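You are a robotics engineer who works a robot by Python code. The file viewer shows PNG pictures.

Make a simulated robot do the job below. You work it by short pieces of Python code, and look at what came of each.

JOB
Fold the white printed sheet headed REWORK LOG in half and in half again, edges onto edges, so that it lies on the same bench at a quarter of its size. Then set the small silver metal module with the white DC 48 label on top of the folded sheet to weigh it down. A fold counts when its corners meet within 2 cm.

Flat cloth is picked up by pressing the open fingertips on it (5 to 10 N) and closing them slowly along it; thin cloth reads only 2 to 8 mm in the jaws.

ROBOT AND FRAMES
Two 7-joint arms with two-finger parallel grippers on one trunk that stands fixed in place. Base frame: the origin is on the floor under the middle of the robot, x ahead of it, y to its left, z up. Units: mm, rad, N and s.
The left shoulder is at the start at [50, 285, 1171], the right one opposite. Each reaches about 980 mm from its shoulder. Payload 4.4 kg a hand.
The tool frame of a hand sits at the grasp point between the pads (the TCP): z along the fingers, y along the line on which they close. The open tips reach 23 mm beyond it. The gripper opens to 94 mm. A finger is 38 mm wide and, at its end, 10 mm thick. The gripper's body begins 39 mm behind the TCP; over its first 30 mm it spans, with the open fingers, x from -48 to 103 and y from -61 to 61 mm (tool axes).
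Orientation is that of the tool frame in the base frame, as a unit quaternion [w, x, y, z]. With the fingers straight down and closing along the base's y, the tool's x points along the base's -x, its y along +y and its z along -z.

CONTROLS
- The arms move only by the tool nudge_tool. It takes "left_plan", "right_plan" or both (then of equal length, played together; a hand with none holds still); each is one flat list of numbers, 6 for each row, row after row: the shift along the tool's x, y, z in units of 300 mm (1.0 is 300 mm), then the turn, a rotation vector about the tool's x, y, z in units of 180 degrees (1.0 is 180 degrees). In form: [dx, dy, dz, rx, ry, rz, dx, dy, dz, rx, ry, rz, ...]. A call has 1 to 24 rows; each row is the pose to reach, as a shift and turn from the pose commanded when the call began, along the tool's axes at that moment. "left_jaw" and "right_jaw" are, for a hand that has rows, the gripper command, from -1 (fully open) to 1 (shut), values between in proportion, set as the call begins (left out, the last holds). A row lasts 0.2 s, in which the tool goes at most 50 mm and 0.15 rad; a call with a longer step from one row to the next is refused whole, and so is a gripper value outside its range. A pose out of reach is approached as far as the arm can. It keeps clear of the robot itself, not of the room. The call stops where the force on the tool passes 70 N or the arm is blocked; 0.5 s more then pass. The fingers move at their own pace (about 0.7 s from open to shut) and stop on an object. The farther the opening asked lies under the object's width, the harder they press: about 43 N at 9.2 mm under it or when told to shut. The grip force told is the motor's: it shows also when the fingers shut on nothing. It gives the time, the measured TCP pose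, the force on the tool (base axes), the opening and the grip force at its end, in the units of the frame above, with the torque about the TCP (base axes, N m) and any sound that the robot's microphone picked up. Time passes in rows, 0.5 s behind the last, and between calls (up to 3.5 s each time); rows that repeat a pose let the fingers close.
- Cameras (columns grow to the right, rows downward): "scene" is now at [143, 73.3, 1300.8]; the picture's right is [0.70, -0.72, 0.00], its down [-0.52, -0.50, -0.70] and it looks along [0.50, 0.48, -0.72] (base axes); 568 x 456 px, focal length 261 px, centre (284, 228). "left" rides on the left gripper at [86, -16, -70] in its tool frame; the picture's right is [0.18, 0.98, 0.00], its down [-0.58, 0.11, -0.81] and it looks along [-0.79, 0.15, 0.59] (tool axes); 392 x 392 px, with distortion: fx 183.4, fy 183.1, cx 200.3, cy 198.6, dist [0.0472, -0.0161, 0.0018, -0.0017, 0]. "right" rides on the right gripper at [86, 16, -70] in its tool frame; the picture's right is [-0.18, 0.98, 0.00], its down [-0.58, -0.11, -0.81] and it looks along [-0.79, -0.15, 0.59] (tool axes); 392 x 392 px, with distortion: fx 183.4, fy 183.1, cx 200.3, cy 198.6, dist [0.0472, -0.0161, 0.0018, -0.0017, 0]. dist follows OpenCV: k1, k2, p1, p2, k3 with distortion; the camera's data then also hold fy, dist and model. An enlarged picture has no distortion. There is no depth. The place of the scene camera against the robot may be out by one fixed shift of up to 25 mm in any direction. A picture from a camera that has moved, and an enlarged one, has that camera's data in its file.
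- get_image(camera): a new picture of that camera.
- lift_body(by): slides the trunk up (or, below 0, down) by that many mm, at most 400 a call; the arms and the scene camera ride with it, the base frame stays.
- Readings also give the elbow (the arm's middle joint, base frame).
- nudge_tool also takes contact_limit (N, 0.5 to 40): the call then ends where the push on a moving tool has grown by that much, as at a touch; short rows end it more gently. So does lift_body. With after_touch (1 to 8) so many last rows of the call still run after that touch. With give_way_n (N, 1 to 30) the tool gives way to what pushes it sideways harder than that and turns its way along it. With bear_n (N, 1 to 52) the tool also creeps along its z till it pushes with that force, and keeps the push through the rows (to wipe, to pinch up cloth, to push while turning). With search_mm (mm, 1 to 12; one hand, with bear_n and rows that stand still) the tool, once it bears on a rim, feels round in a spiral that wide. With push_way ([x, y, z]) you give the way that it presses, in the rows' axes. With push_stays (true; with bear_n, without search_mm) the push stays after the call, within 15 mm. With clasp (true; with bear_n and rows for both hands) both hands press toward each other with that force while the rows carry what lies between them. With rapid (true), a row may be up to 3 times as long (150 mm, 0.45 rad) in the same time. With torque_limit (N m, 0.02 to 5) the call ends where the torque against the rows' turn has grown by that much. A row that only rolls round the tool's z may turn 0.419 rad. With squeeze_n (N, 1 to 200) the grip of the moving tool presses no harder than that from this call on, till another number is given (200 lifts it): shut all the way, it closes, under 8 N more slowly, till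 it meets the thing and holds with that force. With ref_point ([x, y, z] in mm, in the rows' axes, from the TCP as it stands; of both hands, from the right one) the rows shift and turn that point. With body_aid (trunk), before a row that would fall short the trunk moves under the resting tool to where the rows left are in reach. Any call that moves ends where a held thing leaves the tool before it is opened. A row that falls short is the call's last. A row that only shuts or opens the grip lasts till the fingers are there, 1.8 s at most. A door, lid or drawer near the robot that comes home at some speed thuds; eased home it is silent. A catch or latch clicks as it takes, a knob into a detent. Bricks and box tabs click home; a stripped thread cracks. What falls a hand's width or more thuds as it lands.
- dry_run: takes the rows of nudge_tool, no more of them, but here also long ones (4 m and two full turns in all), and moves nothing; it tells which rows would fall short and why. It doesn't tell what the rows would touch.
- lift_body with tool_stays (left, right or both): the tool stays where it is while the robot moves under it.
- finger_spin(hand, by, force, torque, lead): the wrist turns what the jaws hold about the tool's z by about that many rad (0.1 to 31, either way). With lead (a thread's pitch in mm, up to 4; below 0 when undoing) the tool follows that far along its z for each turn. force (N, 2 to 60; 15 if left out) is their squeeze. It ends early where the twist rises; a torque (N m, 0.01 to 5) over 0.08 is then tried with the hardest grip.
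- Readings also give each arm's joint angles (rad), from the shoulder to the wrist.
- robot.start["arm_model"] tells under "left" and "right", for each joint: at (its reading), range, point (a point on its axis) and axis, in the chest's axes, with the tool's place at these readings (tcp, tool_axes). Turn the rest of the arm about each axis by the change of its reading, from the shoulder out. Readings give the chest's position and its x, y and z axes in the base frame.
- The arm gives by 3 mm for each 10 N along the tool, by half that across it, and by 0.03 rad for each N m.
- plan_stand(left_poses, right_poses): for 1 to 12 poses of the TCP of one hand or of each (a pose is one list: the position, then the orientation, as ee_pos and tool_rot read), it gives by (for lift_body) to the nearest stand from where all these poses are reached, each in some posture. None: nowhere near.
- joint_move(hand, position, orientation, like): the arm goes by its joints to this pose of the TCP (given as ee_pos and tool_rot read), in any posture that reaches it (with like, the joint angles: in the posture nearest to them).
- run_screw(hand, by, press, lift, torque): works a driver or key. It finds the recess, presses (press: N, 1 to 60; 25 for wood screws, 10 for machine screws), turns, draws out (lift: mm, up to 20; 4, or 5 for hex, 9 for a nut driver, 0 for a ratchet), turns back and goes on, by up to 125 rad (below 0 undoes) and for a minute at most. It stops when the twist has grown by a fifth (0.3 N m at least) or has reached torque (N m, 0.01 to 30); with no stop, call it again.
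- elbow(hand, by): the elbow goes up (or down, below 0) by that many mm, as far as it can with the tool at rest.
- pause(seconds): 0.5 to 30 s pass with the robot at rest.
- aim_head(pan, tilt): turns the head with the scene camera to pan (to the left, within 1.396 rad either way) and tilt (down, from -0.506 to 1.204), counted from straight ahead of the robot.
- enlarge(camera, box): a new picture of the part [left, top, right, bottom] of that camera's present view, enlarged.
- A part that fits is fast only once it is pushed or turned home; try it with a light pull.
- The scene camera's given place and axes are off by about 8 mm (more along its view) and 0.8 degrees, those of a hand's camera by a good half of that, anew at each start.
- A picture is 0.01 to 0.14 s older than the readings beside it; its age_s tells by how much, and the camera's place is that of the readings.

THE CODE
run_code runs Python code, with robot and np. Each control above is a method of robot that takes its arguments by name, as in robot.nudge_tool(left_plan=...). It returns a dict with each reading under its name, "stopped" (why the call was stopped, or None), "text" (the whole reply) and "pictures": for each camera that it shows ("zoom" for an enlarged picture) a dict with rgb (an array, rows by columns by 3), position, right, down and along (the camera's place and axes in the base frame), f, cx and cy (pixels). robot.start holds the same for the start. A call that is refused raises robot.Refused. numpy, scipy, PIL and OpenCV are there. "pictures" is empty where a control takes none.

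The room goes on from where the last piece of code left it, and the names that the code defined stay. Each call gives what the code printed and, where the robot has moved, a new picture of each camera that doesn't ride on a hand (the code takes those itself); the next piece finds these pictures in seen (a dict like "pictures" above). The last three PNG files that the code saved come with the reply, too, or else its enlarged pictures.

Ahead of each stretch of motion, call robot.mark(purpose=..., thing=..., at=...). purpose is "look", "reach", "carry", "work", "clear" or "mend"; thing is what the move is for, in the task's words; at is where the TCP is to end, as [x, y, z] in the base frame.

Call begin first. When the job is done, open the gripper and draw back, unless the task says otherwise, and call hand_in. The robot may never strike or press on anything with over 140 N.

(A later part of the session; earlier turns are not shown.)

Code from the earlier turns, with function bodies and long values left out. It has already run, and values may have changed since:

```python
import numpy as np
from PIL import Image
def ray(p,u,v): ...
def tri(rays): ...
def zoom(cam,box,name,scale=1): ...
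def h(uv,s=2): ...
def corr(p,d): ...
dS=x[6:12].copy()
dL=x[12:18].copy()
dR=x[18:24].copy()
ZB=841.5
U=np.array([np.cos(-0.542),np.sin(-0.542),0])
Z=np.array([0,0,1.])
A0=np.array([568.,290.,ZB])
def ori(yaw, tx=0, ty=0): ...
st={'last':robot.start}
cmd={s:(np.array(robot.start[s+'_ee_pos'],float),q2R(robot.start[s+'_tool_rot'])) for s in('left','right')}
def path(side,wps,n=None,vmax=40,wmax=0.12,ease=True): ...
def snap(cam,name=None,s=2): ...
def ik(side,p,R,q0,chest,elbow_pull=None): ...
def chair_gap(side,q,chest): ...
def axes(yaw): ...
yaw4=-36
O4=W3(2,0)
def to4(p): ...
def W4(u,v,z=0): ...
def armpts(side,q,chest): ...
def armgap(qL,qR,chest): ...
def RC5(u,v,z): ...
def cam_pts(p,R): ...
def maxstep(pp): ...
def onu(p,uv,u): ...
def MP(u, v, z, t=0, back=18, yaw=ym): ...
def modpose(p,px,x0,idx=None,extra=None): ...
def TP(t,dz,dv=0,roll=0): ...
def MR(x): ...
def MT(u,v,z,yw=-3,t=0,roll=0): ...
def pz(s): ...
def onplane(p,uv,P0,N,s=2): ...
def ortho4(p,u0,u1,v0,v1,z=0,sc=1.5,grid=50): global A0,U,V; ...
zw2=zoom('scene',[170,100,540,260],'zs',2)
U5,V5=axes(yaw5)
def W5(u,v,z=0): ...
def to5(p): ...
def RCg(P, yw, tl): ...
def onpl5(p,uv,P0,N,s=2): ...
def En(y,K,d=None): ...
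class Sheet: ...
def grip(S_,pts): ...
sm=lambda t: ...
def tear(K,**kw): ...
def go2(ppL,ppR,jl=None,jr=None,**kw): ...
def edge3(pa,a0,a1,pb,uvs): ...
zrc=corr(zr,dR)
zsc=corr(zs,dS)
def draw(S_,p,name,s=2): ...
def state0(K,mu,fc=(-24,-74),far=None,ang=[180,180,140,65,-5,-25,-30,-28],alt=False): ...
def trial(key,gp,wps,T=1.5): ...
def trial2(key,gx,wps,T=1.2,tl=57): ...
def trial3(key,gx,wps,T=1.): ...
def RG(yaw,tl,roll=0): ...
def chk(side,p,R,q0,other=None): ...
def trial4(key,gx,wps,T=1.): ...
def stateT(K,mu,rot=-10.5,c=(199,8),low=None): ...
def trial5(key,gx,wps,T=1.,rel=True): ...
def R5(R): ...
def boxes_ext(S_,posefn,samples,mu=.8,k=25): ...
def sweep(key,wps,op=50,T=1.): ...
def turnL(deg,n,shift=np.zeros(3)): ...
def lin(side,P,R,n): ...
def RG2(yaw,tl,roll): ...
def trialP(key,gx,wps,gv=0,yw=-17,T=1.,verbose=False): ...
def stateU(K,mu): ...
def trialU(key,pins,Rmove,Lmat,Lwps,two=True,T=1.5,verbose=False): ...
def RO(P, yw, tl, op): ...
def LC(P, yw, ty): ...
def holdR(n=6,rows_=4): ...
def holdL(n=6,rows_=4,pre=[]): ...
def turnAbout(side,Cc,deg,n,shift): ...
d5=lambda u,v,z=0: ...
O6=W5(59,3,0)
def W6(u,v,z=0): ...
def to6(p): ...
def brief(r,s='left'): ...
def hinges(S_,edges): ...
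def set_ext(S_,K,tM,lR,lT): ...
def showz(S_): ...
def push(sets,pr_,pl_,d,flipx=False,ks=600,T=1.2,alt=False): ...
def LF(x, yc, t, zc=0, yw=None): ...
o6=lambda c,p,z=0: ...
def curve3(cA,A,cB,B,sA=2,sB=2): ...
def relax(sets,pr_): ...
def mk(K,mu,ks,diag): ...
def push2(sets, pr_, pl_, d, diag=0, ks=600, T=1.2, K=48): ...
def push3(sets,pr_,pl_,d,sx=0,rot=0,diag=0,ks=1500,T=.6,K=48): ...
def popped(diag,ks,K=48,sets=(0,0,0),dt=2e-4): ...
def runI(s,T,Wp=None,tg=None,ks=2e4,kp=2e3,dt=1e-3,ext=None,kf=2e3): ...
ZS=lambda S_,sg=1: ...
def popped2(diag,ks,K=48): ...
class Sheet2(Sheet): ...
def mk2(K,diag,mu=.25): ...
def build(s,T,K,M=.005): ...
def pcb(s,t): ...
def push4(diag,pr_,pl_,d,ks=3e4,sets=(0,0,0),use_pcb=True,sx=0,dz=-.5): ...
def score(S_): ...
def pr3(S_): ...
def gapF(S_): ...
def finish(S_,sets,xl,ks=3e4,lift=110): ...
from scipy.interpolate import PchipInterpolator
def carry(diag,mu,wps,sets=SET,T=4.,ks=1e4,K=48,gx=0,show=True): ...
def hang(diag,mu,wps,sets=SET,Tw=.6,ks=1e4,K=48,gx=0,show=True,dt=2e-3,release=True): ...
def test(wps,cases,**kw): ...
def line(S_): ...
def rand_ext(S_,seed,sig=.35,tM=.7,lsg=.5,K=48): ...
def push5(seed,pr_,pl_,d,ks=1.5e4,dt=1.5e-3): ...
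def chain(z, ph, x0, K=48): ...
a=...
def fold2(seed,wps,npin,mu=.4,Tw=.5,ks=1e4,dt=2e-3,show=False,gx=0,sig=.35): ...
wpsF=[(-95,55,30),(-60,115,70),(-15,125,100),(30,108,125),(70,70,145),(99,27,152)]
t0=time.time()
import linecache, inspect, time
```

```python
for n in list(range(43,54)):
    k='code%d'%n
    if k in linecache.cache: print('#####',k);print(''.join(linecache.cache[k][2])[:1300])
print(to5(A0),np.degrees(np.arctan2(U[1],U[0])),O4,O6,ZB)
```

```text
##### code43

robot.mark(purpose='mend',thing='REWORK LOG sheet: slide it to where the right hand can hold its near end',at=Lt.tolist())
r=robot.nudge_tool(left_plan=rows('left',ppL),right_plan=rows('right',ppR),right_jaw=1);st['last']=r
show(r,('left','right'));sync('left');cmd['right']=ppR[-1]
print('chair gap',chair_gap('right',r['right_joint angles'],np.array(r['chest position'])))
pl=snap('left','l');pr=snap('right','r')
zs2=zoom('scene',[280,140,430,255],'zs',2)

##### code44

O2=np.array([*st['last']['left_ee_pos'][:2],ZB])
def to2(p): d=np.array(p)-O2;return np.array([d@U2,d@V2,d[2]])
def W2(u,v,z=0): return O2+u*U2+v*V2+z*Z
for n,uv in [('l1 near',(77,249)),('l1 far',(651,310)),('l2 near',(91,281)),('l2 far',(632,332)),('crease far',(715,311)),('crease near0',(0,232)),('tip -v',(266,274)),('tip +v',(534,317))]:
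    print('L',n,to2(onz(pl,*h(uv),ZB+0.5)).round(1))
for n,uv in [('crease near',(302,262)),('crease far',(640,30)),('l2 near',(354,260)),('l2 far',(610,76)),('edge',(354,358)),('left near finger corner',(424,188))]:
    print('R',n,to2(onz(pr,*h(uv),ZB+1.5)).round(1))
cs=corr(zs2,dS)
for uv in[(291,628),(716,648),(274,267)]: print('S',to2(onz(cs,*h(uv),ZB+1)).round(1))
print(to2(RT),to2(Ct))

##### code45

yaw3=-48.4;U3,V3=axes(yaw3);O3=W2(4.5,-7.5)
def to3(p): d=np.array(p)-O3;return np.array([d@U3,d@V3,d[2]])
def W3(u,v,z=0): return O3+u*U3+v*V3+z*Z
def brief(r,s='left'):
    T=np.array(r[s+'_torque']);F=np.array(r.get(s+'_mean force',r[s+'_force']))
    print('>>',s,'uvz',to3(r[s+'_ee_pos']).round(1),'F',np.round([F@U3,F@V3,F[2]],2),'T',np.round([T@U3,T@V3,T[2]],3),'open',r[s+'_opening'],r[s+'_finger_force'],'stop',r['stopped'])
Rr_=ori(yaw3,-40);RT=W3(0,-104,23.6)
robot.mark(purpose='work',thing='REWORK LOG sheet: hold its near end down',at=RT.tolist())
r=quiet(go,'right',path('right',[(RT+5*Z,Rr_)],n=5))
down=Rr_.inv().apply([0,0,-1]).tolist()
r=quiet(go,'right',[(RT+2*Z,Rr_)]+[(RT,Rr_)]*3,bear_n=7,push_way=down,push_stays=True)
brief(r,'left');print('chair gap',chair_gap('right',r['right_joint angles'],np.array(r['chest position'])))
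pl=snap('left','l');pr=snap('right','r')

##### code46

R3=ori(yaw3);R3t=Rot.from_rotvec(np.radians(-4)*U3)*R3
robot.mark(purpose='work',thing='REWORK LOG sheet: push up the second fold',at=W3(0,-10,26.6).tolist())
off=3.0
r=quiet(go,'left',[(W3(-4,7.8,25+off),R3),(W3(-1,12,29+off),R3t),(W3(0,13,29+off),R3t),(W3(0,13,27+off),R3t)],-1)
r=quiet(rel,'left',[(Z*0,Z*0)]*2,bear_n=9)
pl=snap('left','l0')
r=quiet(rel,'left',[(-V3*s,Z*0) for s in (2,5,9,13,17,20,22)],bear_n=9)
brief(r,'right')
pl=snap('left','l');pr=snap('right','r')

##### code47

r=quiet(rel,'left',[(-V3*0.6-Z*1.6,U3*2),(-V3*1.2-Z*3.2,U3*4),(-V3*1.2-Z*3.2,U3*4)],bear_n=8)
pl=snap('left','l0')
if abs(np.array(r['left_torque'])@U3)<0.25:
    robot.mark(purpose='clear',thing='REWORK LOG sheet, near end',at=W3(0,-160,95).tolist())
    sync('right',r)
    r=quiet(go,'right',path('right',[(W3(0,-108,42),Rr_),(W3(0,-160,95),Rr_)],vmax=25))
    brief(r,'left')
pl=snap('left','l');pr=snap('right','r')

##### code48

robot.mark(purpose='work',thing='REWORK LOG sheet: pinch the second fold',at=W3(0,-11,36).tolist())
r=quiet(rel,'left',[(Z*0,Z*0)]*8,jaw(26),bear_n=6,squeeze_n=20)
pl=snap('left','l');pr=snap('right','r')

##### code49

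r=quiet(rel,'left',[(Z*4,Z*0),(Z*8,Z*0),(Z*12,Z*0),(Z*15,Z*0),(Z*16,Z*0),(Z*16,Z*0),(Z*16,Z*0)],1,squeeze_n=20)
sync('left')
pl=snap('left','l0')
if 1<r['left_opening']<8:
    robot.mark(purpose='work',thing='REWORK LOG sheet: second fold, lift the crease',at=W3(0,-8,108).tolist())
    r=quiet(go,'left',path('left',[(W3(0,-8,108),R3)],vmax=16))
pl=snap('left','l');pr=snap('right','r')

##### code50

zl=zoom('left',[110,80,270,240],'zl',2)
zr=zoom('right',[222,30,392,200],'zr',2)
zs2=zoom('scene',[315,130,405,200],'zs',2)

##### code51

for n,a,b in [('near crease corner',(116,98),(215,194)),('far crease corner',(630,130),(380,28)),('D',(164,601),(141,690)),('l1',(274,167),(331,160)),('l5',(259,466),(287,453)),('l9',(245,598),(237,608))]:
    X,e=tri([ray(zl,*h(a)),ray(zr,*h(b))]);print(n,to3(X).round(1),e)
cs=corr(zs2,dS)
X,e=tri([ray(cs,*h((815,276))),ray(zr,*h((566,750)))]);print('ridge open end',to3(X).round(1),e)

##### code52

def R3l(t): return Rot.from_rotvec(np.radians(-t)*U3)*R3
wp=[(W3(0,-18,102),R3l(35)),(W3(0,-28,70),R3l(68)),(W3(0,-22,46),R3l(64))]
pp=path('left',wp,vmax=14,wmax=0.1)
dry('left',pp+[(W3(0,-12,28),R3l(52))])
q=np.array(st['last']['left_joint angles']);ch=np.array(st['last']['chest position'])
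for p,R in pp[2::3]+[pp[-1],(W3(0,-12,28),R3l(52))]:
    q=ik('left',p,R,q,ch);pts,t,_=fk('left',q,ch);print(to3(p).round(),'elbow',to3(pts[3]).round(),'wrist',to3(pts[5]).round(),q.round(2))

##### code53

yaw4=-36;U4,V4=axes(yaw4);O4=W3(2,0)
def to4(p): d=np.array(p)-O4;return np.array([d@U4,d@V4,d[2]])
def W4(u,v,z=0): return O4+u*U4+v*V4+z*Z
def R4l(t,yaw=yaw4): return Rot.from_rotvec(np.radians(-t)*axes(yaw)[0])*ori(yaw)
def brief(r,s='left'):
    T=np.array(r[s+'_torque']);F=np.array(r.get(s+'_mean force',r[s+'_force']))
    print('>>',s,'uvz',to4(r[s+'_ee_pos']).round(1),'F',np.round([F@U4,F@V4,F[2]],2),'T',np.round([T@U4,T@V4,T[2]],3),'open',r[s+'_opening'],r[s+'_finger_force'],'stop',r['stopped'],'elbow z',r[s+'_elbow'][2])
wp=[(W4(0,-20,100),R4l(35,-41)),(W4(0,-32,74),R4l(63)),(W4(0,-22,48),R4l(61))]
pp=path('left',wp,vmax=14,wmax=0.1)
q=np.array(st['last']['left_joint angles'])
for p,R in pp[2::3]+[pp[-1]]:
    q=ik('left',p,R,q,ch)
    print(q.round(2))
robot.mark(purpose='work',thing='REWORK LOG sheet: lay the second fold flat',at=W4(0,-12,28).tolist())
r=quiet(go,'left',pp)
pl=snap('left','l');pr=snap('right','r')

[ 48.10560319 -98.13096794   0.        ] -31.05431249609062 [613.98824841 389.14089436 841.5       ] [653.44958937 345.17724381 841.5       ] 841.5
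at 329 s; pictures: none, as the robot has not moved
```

```python
import os,glob
import re
fs=sorted(glob.glob('*.png'),key=os.path.getmtime)
for f in fs: print(f,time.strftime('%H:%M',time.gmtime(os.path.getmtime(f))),Image.open(f).size)
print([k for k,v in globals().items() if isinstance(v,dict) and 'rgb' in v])
```

```text
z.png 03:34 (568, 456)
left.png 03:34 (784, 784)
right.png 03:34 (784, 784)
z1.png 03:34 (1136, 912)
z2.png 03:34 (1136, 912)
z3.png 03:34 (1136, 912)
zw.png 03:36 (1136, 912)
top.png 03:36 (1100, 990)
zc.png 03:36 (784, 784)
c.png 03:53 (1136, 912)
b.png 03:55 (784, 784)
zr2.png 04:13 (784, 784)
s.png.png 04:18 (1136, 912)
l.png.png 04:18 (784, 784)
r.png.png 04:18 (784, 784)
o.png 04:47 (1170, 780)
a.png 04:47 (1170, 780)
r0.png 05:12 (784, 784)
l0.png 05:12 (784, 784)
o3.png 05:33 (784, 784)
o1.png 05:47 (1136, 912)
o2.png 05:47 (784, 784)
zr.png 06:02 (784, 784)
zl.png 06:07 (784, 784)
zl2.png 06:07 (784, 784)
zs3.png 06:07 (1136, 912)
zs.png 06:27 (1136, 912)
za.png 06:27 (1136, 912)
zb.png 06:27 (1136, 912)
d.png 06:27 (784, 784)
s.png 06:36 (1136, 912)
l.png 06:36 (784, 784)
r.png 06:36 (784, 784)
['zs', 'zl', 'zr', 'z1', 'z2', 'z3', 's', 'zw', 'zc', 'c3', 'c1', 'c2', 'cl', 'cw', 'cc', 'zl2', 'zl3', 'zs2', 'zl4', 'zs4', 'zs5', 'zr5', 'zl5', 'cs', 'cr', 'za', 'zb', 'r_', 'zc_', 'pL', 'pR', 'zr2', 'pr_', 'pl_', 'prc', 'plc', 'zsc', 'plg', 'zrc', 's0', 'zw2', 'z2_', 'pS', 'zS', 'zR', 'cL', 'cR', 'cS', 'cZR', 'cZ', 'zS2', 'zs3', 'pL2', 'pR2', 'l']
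at 329 s; pictures: none, as the robot has not moved
```

View /workdir/runs/start0/zr2.png

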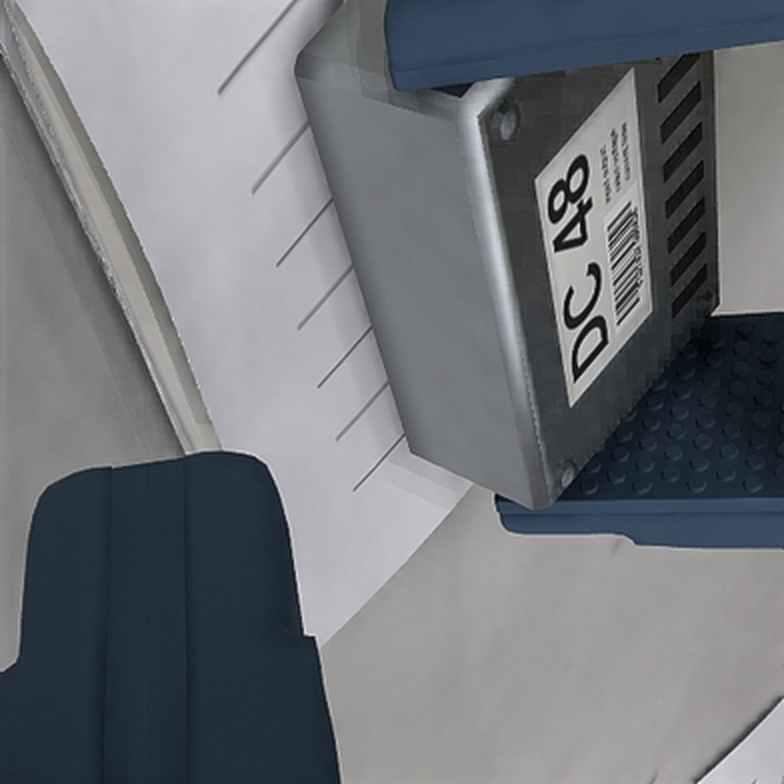

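```python
Image.fromarray(zrc['rgb']).resize((900,900),Image.LANCZOS).save('a.png')
Image.fromarray(zsc['rgb']).resize((1136,912),Image.LANCZOS).save('b.png')
Image.fromarray(zw2['rgb']).resize((1136,912),Image.LANCZOS).save('c.png')
N=axes(yaw4-4)[0];P0=W4(-55,-74,1)
for uv in[(114,485),(200,385),(300,278),(380,198),(460,125),(520,84),(553,73),(565,96),(556,150),(515,228),(468,288),(400,348),(295,415)]:
    print(uv,onplane(zrc,uv,P0,N).round(1))
```

```text
(114, 485) [-56.4 -94.3  37.5]
(200, 385) [-55.4 -79.1  41.7]
(300, 278) [-54.2 -62.6  47.2]
(380, 198) [-53.3 -50.3  51.9]
(460, 125) [-52.6 -39.   56.9]
(520, 84) [-52.1 -32.6  61.3]
(553, 73) [-52.  -30.6  64.2]
(565, 96) [-52.2 -33.4  66.6]
(556, 150) [-52.6 -40.3  68.3]
(515, 228) [-53.4 -50.6  67.9]
(468, 288) [-53.9 -58.7  66. ]
(400, 348) [-54.5 -67.5  62. ]
(295, 415) [-55.3 -78.7  54.4]
at 329 s; pictures: a.png, b.png, c.png
```

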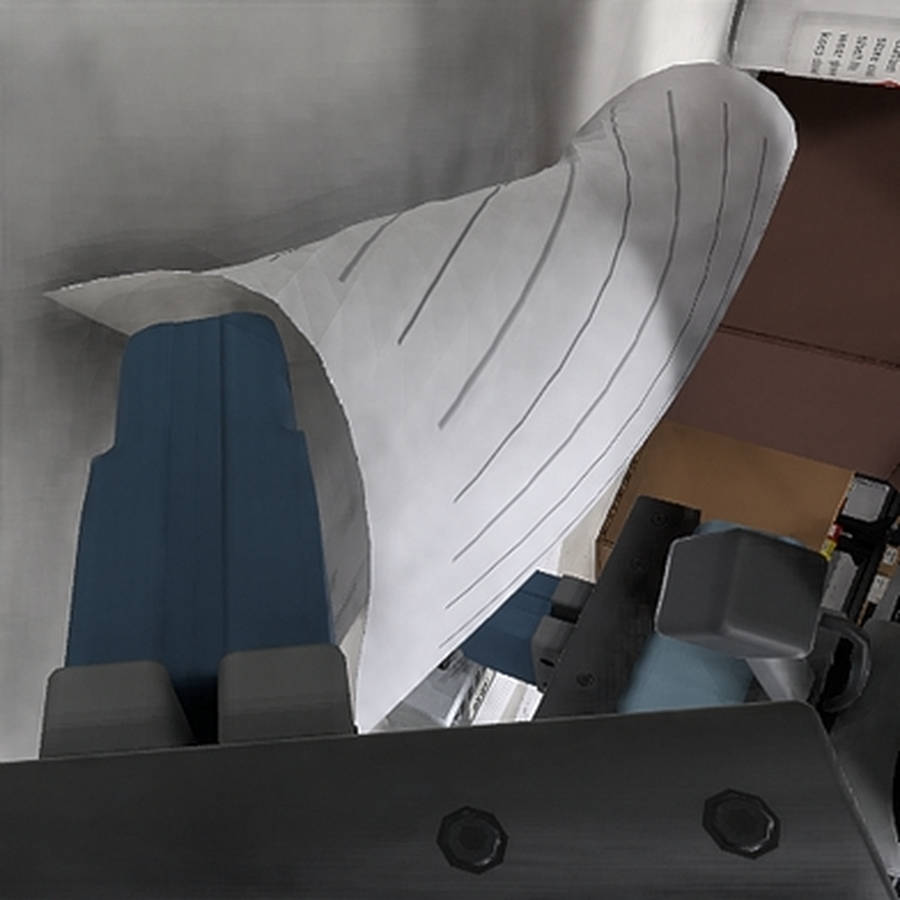

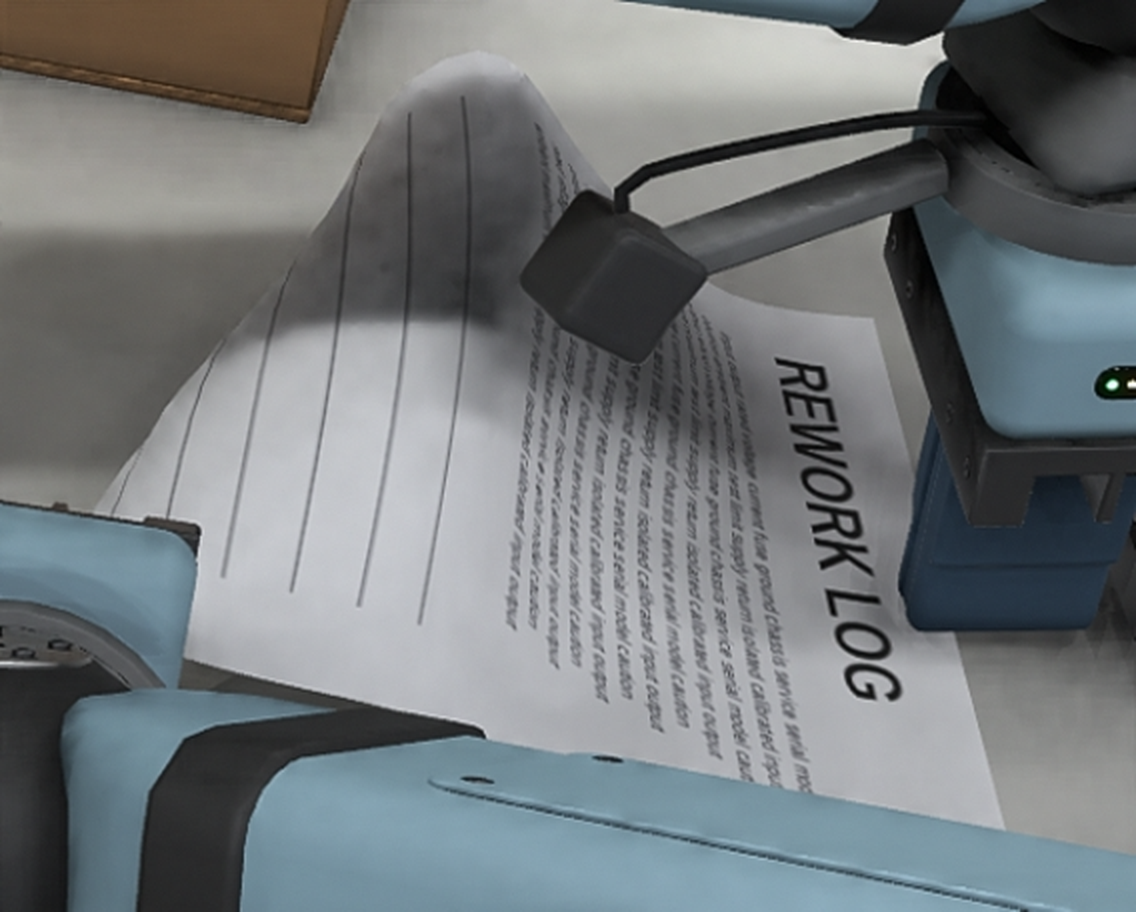

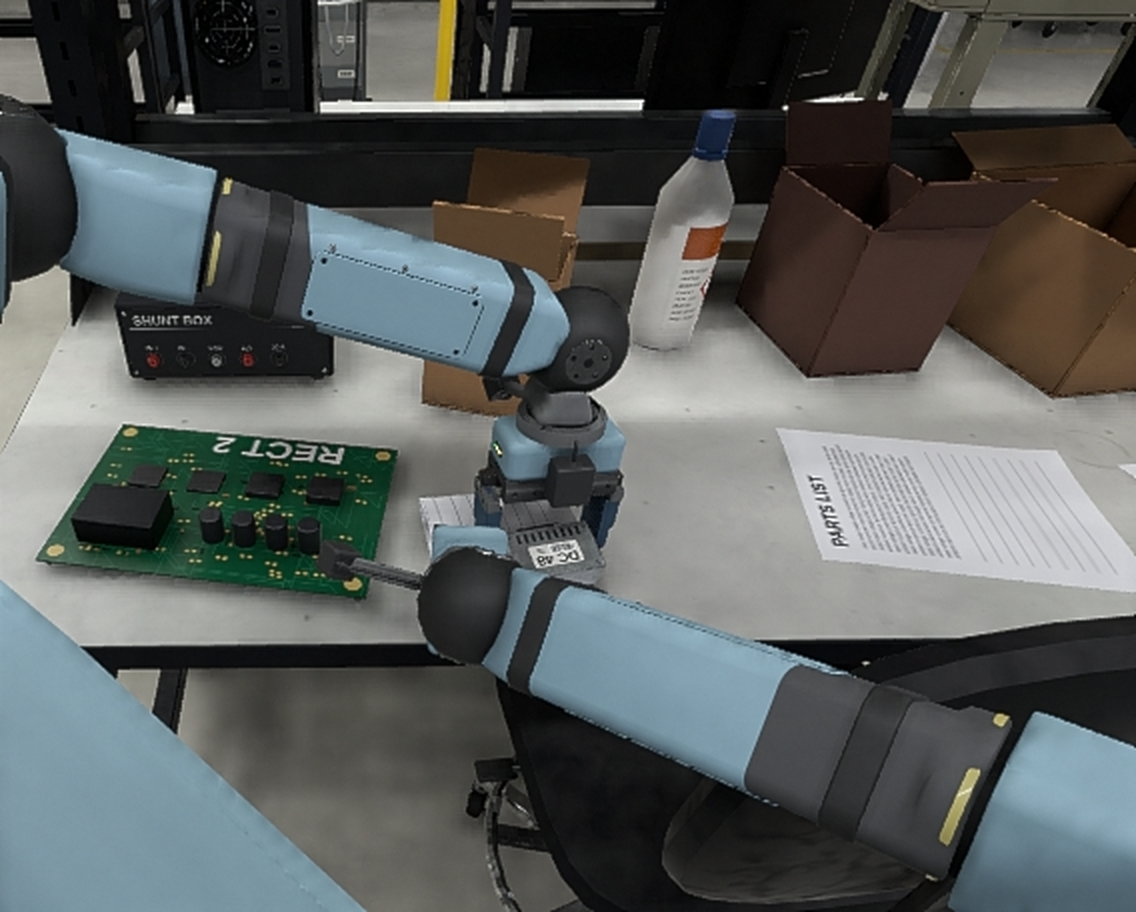

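```python
zs=zoom('scene',[280,160,410,240],'zs',2)
zl=zoom('left',[0,0,392,250],'zl',2)
zr=zoom('right',[130,0,370,240],'zr',2)
r=st['last'];print(r['left_joint angles'],r['right_joint angles'],r['chest position'])
print([j['range'] for j in robot.start['arm_model']['left']['joints']] if 'joints' in robot.start['arm_model']['left'] else robot.start['arm_model']['left'])
```

```text
[1.377, 0.888, -1.553, 1.487, 1.532, -1.463, -0.48] [1.316, -0.339, -1.805, 1.239, -2.557, 1.11, -0.157] [-0.4, -0.9, 1195.2]
{'at': [1.40482, 1.10794, -0.98855, 1.72142, 1.5598, -2.0101, 0.59027], 'range': [[-1.15192, 2.96706], [-0.40143, 2.56563], [-2.56563, 2.56563], [0.03491, 2.51327], [-2.86234, 2.86234], [-2.00713, 2.00713], [-3.00197, 3.00197]], 'point': [[50.0, 209.4, 0.0], [50.0, 285.0, 0.0], [105.5, 397.7, -9.3], [251.5, 653.3, -22.6], [359.0, 605.5, 31.6], [563.7, 468.7, 147.2], [563.7, 468.7, 92.2]], 'axis': [[0.0, -1.0, 0.0], [0.1653, 0.0, 0.9862], [-0.4404, -0.8948, 0.0738], [0.3472, -0.2456, -0.9051], [-0.7525, 0.5031, -0.4251], [-0.5559, -0.8313, 0.0002], [0.0002, 0.0001, 1.0]], 'slides': [False, False, False, False, False, False, False], 'tcp': [563.7, 468.7, -14.8], 'tool_axes': [[-1.0, -0.0009, 0.0002], [-0.0009, 1.0, -0.0001], [-0.0002, -0.0001, -1.0]]}
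at 329 s; pictures: zs.png, zl.png, zr.png
```

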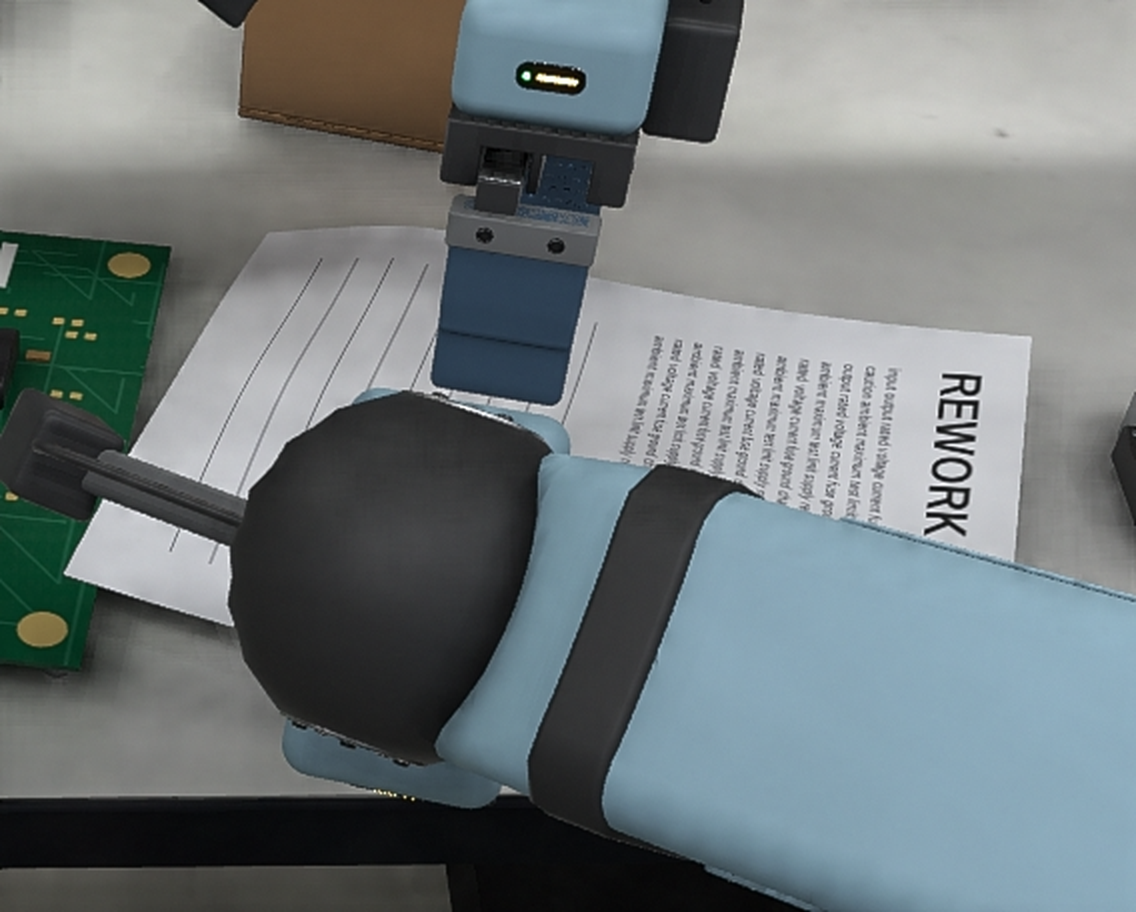

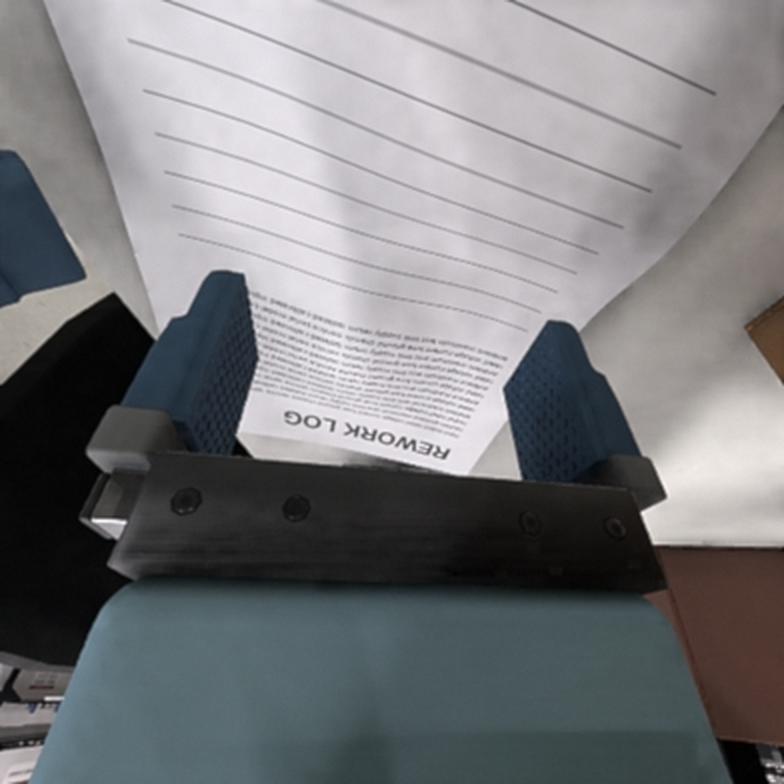

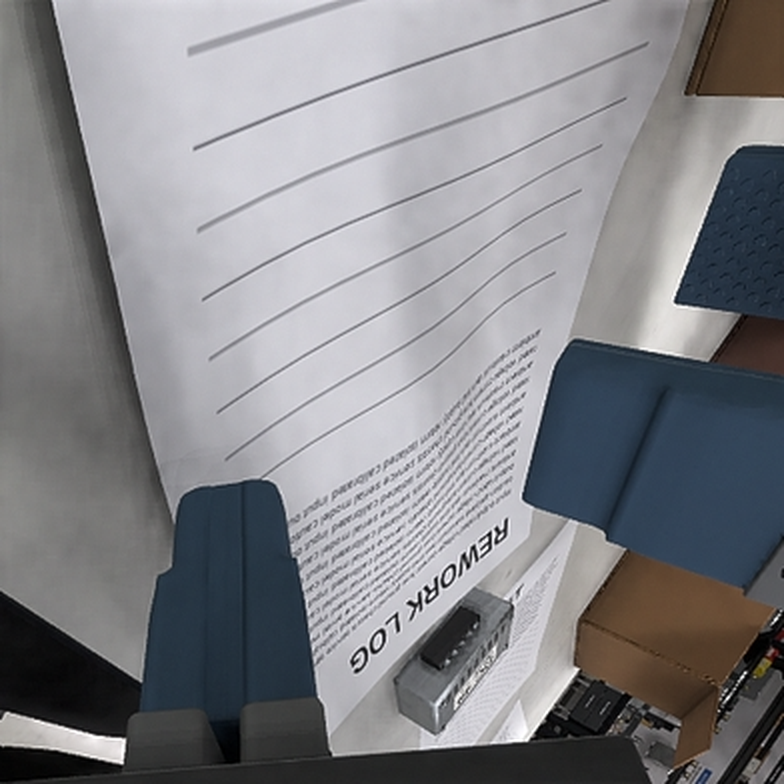

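```python
cl=corr(zl,dL);cr=corr(zr,dR);cs=corr(zs,dS)
print('cams',to6(cl['position']).round(),to6(cr['position']).round(),to6(cs['position']).round())
Ln=[(178,234),(173,205),(164,171),(155,133),(143,90),(128,40)]
Lf=[(527,330),(541,311),(558,292),(577,273),(599,253),(624,227),(652,190),(681,147),(716,94)]
Rn=[None,(225,460),(217,412),(209,358),(202,299),(198,230),(194,149),(188,51)]
Rf=[(556,271),(567,233),(582,189),(603,145),(627,98),(649,43)]
Sf={0:(597,322),5:(428,264),6:(393,258),7:(358,258),8:(322,258)}
for i,a in enumerate(Ln):
    if Rn[i]: X,e=tri([ray(cl,*h(a)),ray(cr,*h(Rn[i]))]);print('near',i+1,to6(X).round(1),e)
for i,a in enumerate(Lf):
    rs=[ray(cl,*h(a))]+([ray(cr,*h(Rf[i]))] if i<len(Rf) else [])+([ray(cs,*h(Sf[i]))] if i in Sf else [])
    if len(rs)>1: X,e=tri(rs);print('far',i+1,to6(X).round(1),e,len(rs))
print('far text corner',to6(tri([ray(cl,*h((467,474))),ray(cr,*h((527,538))),ray(cs,*h((1031,337)))])[0]).round(1),o6(cs,(1031,337),1))
print('far ruled corner',o6(cs,(267,233),1),o6(cs,(267,233),8),'front ruled',o6(cs,(63,573),8))
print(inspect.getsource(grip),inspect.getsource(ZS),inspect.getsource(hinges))
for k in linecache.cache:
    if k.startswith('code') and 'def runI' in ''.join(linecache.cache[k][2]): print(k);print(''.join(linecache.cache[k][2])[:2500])
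```

```text
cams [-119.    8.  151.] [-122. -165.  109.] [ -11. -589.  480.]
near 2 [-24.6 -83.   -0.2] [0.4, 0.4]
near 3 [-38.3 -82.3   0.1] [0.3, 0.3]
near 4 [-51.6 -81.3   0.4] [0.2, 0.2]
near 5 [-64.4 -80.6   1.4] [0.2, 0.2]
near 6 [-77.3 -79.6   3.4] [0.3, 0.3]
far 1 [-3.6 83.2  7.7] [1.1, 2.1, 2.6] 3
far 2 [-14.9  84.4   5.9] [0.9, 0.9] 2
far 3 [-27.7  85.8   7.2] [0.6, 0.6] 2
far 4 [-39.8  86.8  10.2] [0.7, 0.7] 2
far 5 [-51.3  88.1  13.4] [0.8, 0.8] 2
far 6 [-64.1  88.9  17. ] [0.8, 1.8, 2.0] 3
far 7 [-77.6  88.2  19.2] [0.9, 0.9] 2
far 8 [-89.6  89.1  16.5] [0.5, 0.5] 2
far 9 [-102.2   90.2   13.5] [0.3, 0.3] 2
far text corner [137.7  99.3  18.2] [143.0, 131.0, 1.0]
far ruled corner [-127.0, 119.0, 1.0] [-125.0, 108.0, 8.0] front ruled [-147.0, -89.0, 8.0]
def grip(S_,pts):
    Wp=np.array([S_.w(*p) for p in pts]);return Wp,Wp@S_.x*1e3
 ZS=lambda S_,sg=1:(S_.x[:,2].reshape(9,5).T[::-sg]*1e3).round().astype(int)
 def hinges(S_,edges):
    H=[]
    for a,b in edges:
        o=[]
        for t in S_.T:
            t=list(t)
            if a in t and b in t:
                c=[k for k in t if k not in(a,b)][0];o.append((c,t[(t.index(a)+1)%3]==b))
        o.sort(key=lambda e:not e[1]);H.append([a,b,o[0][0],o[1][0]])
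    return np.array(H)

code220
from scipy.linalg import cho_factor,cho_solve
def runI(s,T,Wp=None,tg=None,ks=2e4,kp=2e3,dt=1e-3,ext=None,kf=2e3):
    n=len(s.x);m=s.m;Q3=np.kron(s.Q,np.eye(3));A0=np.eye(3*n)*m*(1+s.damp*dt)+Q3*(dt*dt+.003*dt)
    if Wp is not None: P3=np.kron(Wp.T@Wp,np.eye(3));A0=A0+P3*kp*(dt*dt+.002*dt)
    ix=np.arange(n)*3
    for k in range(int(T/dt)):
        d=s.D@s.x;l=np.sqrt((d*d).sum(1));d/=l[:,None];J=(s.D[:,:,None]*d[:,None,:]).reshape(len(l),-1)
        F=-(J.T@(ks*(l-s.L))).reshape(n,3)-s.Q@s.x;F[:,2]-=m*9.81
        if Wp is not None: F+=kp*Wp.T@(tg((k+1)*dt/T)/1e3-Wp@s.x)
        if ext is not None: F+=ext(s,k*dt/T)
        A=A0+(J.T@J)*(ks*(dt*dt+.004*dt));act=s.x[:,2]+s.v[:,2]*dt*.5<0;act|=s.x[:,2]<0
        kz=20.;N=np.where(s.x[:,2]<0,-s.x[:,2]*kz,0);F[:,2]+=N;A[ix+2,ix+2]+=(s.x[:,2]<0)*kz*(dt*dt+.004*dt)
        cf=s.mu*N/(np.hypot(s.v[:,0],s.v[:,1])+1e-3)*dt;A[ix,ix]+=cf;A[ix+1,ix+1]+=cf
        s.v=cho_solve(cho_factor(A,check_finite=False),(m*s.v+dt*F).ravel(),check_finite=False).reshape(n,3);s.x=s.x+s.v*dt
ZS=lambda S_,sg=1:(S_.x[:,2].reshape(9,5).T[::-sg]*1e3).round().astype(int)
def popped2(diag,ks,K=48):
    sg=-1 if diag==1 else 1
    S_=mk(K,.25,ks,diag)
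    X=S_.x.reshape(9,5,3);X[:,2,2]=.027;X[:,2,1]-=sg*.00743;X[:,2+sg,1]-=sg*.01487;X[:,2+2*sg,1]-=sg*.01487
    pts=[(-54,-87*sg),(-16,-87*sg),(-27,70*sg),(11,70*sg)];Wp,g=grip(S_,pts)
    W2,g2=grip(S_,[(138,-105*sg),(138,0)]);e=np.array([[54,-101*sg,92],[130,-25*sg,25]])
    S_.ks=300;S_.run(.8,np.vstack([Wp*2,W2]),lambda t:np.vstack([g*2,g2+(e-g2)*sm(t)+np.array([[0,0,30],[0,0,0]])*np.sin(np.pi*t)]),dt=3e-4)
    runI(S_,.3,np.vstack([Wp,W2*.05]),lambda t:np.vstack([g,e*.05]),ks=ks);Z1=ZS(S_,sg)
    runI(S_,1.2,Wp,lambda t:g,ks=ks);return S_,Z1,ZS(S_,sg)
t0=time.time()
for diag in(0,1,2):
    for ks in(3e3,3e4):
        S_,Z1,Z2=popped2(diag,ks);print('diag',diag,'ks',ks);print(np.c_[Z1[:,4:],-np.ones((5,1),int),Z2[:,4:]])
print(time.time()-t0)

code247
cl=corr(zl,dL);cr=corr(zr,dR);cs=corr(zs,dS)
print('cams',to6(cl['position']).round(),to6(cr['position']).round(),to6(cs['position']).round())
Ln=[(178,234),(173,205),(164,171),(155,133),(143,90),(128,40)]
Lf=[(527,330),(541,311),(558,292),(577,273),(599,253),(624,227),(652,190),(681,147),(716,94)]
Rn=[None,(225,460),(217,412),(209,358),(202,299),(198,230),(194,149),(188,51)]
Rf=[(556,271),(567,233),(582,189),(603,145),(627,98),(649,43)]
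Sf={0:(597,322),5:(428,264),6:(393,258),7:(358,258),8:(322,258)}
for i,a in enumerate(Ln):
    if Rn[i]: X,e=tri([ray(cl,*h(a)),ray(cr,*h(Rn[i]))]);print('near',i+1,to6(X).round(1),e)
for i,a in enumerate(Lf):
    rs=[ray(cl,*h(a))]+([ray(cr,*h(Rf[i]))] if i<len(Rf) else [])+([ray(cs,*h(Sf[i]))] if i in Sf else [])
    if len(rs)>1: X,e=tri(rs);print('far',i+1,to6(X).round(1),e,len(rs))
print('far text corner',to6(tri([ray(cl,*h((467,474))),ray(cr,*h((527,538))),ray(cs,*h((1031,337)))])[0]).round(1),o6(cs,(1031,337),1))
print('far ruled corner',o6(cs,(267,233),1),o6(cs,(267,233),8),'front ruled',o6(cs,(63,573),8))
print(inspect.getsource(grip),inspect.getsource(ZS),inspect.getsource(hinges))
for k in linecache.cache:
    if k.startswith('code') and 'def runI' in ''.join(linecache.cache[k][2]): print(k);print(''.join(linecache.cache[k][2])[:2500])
at 329 s; pictures: none, as the robot has not moved
```

```python
Zobs=np.array([[8,6,2,0,2,0,0,0,0],[3,2,1,0,0,0,0,0,0],[0,0,0,0,0,0,0,0,0],[0,3,8,6,8,10,10,9,9],[3,16,24,9,7,8,11,14,18]],float)
def fitted(diag,K=48,prior=.5,seed=0):
    S_=mk2(K,diag);cnt={}
    for t in S_.T:
        for k in range(3): e=tuple(sorted((t[k],t[(k+1)%3])));cnt[e]=cnt.get(e,0)+1
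    Es=[e for e,c in cnt.items() if c==2];H=hinges(S_,Es);kt=K*1e-3*.005*9.81/4;kl=kt*(34.6/52.75)**2
    zt=Zobs.T.ravel()/1e3
    def pull(s,t):
        F=np.zeros_like(s.x);F[:,2]=(zt*min(1,t*2)-s.x[:,2])*20-s.v[:,2]*.02;return F
    mu=S_.mu;S_.mu=0;runI(S_,.6,ks=3e4,ext=pull);S_.mu=mu;n=len(S_.x);Sm=[np.eye(n)[H[:,k]].T for k in range(4)]
    def cr(a,b): return np.c_[a[:,1]*b[:,2]-a[:,2]*b[:,1],a[:,2]*b[:,0]-a[:,0]*b[:,2],a[:,0]*b[:,1]-a[:,1]*b[:,0]]
    def force(s,M):
        x0,x1,x2,x3=[s.x[H[:,k]] for k in range(4)];e=x1-x0;L2=(e*e).sum(1)[:,None];L=np.sqrt(L2)
        n1=cr(e,x2-x0);n2=cr(x3-x0,e);q1=(n1*n1).sum(1)[:,None];q2=(n2*n2).sum(1)[:,None];m=M[:,None]*(n1*n2).sum(1)[:,None]/np.sqrt(q1*q2)
        g2=-n1*L/q1*m;g3=-n2*L/q2*m;a2=((x2-x0)*e).sum(1)[:,None]/L2;a3=((x3-x0)*e).sum(1)[:,None]/L2
        return Sm[2]@g2+Sm[3]@g3-Sm[0]@((1-a2)*g2+(1-a3)*g3)-Sm[1]@(a2*g2+a3*g3)
    kk=np.array([{1:kt,5:kl}.get(b-a,kt+kl) for a,b in Es]);M0=np.zeros(len(Es));rs=np.random.RandomState(seed)
    for i,(a,b) in enumerate(Es):
        if b-a==1 and a//5==4: M0[i]=prior
        if b-a==5 and a%5==2: M0[i]=.3*(1 if a//5<4 else -1)
    M0+=rs.randn(len(Es))*.1*(seed>0)
    A=np.array([force(S_,kk*np.eye(len(Es))[i])[:,2] for i in range(len(Es))]).T
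    b=(S_.Q@S_.x)[:,2]+S_.m*9.81
    con=np.where((zt<.0015)|(np.arange(45)==0))[0];E=np.eye(45)[:,con]
    from scipy.optimize import lsq_linear
    w=3e3;AA=np.block([[A*w,E*w*1e-2],[np.eye(len(Es)),np.zeros((len(Es),len(con)))],[np.zeros((len(con),len(Es))),np.eye(len(con))*.2]])
    so=lsq_linear(AA,np.r_[b*w,M0,np.zeros(len(con))],bounds=(np.r_[[-9]*len(Es),[0]*len(con)],np.inf));M=so.x[:len(Es)]*kk
    ex=lambda s,t:force(s,M)+(pcb(s,t) if s.x[0,0]<-.128 else 0)
    runI(S_,.5,ks=3e4,ext=ex);return S_,ex,so.x[:len(Es)]
def pinch(S_,ex,yc,d):
    pts=[(sx*51,yc+sy*17) for sx in(-1,1) for sy in(-1,1)];Wp,g=grip(S_,pts);g0=g.copy();g0[:,2]=-.3
    runI(S_,.3,Wp,lambda t:g+(g0-g)*t,ks=3e4,ext=ex,kp=1e3);out=[ZS(S_)];prev=0
    sg=np.array([[1,0,0],[1,0,0],[-1,0,0],[-1,0,0]])
    for dd in d:
        runI(S_,.5,Wp,lambda t:g0+sg*(prev+(dd-prev)*min(1,t*1.5)),ks=3e4,ext=ex,kp=1e3);prev=dd;out.append(ZS(S_))
    return out
import copy
t0=time.time()
for diag in(0,1,2):
    S0_,ex,mm=fitted(diag);print('diag',diag,'max set',np.abs(mm).max().round(2));print(ZS(S0_))
    for yc in(0,36):
        o=pinch(copy.deepcopy(S0_),ex,yc,[7,27]);print('yc',yc);print(np.c_[o[0],-np.ones((5,1),int),o[1],-np.ones((5,1),int),o[2]].__str__())
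print(time.time()-t0)
np.set_printoptions(linewidth=200)
```

```text
diag 0 max set 0.84
[[ 0 10 12  9  8  7  8 10 11]
 [ 0  2  7  4  6  6  6  6  5]
 [ 4  0  0  0  0  0  0  0  0]
 [ 7  3  1  0  0  0  0  0  0]
 [10  6  3  1  1  1  1  0  0]]
yc 0
[[ 0  7  5  2  0  0  0  1  2 -1  0  5  3 -1 21  1  0  2  4 -1  0  5  2  0
  34  1  0  1  4]
 [ 0  0  3 -1  1  0  0  1  0 -1  0  0  2  0 21  0  0  0  1 -1  0 -1  1  0
  34  0 -1  0  1]
 [ 4  0 -1 -1  0 -1 -1  0  0 -1  3  0 -1  0 21  0 -1  0  0 -1  3  0 -1  0
  34  0 -1  0  0]
 [ 7  3  1  0  0  0  0  0  0 -1  5  2  0  0 21  0  0  0  0 -1  4  1 -1  0
  34  0 -1  0  0]
 [10  6  3  1  1  1  1  1  0 -1  8  3  0  1 21  0  0  0  0 -1  6  3  0  0
  34  0  0  0  0]]
yc 36
[[ 0  5  2  0  0  0  0  1  3 -1  0  5  2  0 22  0  0  2  5 -1  0  5  2  0
  34  0  0  2  5]
 [ 0  0  1 -1  0  0  0  0  0 -1  1 -1  0  0 21  0 -1  0  1 -1  1 -1 -1  0
  34  0 -1  0  1]
 [ 3  0 -1  0  0  0  0  0  0 -1  4  0 -1  0 20  0 -1  0  0 -1  4  0 -1  1
  34  1 -1  0  0]
 [ 5  2  0  0  0  0  0  0  0 -1  6  2  0  1 20  0  0  0  0 -1  4  1 -1  1
  35  1  0  0  0]
 [ 8  4  1  0  0  0  0  0  0 -1  8  4  0  1 19  0  0  0  0 -1  5  2  0  2
  35  1  0  0  0]]
diag 1 max set 0.79
[[1 3 5 3 1 0 1 3 6]
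 [0 0 2 1 3 3 3 3 2]
 [2 0 0 0 0 0 0 0 0]
 [4 2 3 3 3 2 2 1 1]
 [8 5 3 2 1 0 0 0 0]]
yc 0
[[ 0  2  3  1  0  0  0  2  7 -1  0  1  0  0 21  0  1  3  8 -1  0  1  0  0
  34  0  1  3  9]
 [ 0  0  1  0  1  0  0  0  0 -1  0  0  0  0 21  0  0  0  1 -1  0  0  0  0
  34  0  0  0  1]
 [ 2  0 -1 -1  0  0 -1  0  0 -1  3  1 -1  0 21  0 -1  0  0 -1  2  1 -1  0
  34  0 -1  0  0]
 [ 4  2  1  0  1  0  0  0  0 -1  4  1  0  0 21  0  0  0  1 -1  2  1  0  0
  34  0 -1  0  1]
 [ 8  5  2  1  1  0  0  0  0 -1  8  5  1  0 21  1  0  0  0 -1  6  4  0  0
  34  1  0  0  1]]
yc 36
[[ 1  3  3  2  0  0  1  3  9 -1  6  6  2 12 37 11 12 17 26 -1 56 23 -1 24
  36 21 18 21 29]
 [ 0  0  0  0  1  0  0  0  1 -1  8  4  3 -4 19  0 -1  2  7 -1 59 24  4 -7
  12  2 -1  1  5]
 [ 2  0  0  0  0  0  0  0  0 -1 19  8  2 -2 -5 -3  4 18 11 -1 61 27  9 -2
  -8 -5  3 20 13]
 [ 4  2  2  2  2  2  1  1  1 -1 38 25 30 32 32 32 32 31 21 -1 62 29 38 41
  42 41 38 33 20]
 [ 8  5  2  1  1  0  0  0  0 -1 59 46 38 36 35 32 29 26 18 -1 58 25 -1 -1
   0  0  0 -1 -1]]
diag 2 max set 0.82
[[ 3  6  7  6  6  4  4  6  7]
 [ 0  0  3  2  3  4  5  5  3]
 [ 3  1 -1  1  0  0  0  0  0]
 [ 5  3  1  0  0  1  0  0  0]
 [10  7  3  2  2  1  0  0  0]]
yc 0
[[ 2  4  4  2  1  0  0  1  2 -1  0  1  0  0 21  0  0  2  4 -1  0  1  0  0
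  34  0  0  2  4]
 [ 0  0  2  0  1  0  0  1  0 -1  0 -1  1  0 21  0  0  2  1 -1  0 -1  0  0
  34  0  0  2  1]
 [ 2  1 -1  0  0  0  0  0  0 -1  2  1 -1  0 21  0 -1  0  0 -1  2  1 -1  0
  34  0 -1  0  0]
 [ 5  2  1  0  0  0  0  0  0 -1  4  1  0  0 21  0  0  0  0 -1  2  0  0  0
  34  0  0  0  0]
 [ 8  5  2  1  1  0  0  0  0 -1  8  4  0  0 21  0  0  0  0 -1  4  2  0  0
  34  0  0  0  0]]
yc 36
[[ 1  2  2  1  0  0  0  1  2 -1  0  1  0 -1 21 -1  1 12 21 -1  0  3  2 -3
  32  0  0 18 32]
 [ 0  0  0 -1  0  0  0  1  0 -1  0 -1  0 -1 21  1 -2  9 12 -1  0  0  2 -2
  32  3 -4 13 21]
 [ 2  1 -1  0  0  0  0  0  0 -1  3  1  0  0 21  5 -4 -1  2 -1  1  1  1 -2
  32  9 -7 -1  4]
 [ 4  1  1  0  0  1  0  1  0 -1  4  1  0  0 21 11 -2  0  2 -1  1  0  0 -1
  33 17 -4 -1  4]
 [ 8  5  1  0  0  0  0  0  0 -1  8  4  0  0 20 10  0  2  3 -1  3  2  0  0
  34 17  0  2  6]]
11.294447898864746
at 329 s; pictures: none, as the robot has not moved
```

```python
r=st['last'];ch=np.array(r['chest position']);qL=np.array(r['left_joint angles']);qR=np.array(r['right_joint angles'])
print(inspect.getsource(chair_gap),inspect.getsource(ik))
print(to5(cmd['right'][0]),to5(cmd['left'][0]),r['right_elbow'])
Rw=(W5(0,-172,95),ori(-55,-42))
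qRw=chk('right',*Rw,qR)
q=qL
for p,R in [(W6(-10,10,55),ori(-10)),(W6(.5,7,23),ori(25.2)),(W6(0,0,150),ori(25.2)),(W5(55,-5,150),ori(-60)),(W5(52,-12,150),ori(-141)),(W5(61,-12,141),ori(-141,-28)),(W5(35,-12,100),ori(-141,-43)),(W5(-2,-12,45),ori(-141,-45))]:
    q=chk('left',p,R,q,qRw)
print(ori(-141,-45).apply([0,0,1])@np.array([U5,V5,Z]).T, ori(-141,-45).apply([1,0,0])@np.array([U5,V5,Z]).T)
```

```text
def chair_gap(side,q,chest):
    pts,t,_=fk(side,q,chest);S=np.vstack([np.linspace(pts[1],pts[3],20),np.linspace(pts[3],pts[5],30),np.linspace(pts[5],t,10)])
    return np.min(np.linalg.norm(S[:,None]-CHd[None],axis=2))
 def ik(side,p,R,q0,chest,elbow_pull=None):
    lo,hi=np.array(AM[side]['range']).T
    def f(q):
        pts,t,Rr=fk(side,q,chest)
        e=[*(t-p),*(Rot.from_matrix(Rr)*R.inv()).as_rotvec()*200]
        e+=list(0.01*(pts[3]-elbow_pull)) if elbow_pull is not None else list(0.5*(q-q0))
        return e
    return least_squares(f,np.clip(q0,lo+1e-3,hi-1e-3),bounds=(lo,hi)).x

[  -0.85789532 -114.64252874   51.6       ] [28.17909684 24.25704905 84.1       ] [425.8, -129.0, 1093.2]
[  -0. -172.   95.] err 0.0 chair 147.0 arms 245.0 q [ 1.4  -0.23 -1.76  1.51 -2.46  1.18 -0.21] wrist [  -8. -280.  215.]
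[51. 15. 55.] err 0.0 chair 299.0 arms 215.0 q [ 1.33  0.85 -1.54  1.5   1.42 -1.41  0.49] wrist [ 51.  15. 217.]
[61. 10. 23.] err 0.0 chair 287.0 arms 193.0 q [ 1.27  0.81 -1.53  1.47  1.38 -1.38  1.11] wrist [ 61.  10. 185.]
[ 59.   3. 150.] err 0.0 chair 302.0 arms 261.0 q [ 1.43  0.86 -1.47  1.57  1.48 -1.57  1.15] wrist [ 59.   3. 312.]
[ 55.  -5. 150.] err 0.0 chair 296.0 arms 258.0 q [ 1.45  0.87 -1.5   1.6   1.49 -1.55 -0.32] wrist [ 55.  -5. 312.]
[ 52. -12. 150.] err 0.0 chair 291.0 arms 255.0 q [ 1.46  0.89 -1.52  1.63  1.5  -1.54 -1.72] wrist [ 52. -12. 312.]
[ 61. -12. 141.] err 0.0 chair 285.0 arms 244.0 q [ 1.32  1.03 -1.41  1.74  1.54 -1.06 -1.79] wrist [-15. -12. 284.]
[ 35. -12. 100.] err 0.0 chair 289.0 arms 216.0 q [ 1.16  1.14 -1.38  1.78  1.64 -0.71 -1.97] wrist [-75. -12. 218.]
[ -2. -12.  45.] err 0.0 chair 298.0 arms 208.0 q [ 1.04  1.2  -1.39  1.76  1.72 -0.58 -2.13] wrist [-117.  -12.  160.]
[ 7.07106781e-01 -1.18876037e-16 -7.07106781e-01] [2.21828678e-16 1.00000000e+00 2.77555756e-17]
at 329 s; pictures: none, as the robot has not moved
```

```python
Rp=ori(25.2)
ppL=path('left',[(W6(-12,11,60),ori(-10)),(W6(.8,7,42),Rp)],n=14)
ppR=path('right',[Rw],n=6);ppR+=[ppR[-1]]*(len(ppL)-6)
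robot.mark(purpose='reach',thing='REWORK LOG sheet: its middle line, for the first fold',at=W6(.8,7,23).tolist())
r=go2(ppL,ppR,-1.0,None)
pl=snap('left','l');pr=snap('right','r')
zs=zoom('scene',[280,150,410,240],'zs',2)
```

```text
>> left uvz6 [ 1.5  7.8 37.5] F [0.49 0.08 0.7 ] T [-0.005 -0.031  0.02 ] open 94.1 0.0 stop None elbow z 1116.9 
>> right uvz6 [ -24.5 -181.3   92.7] F [ 0.17 -0.32 -0.8 ] T [ 0.054 -0.006  0.03 ] open 0.1 32.7 stop None elbow z 1118.9 chair 144
at 333 s; pictures: scene, l.png, r.png, zs.png
```

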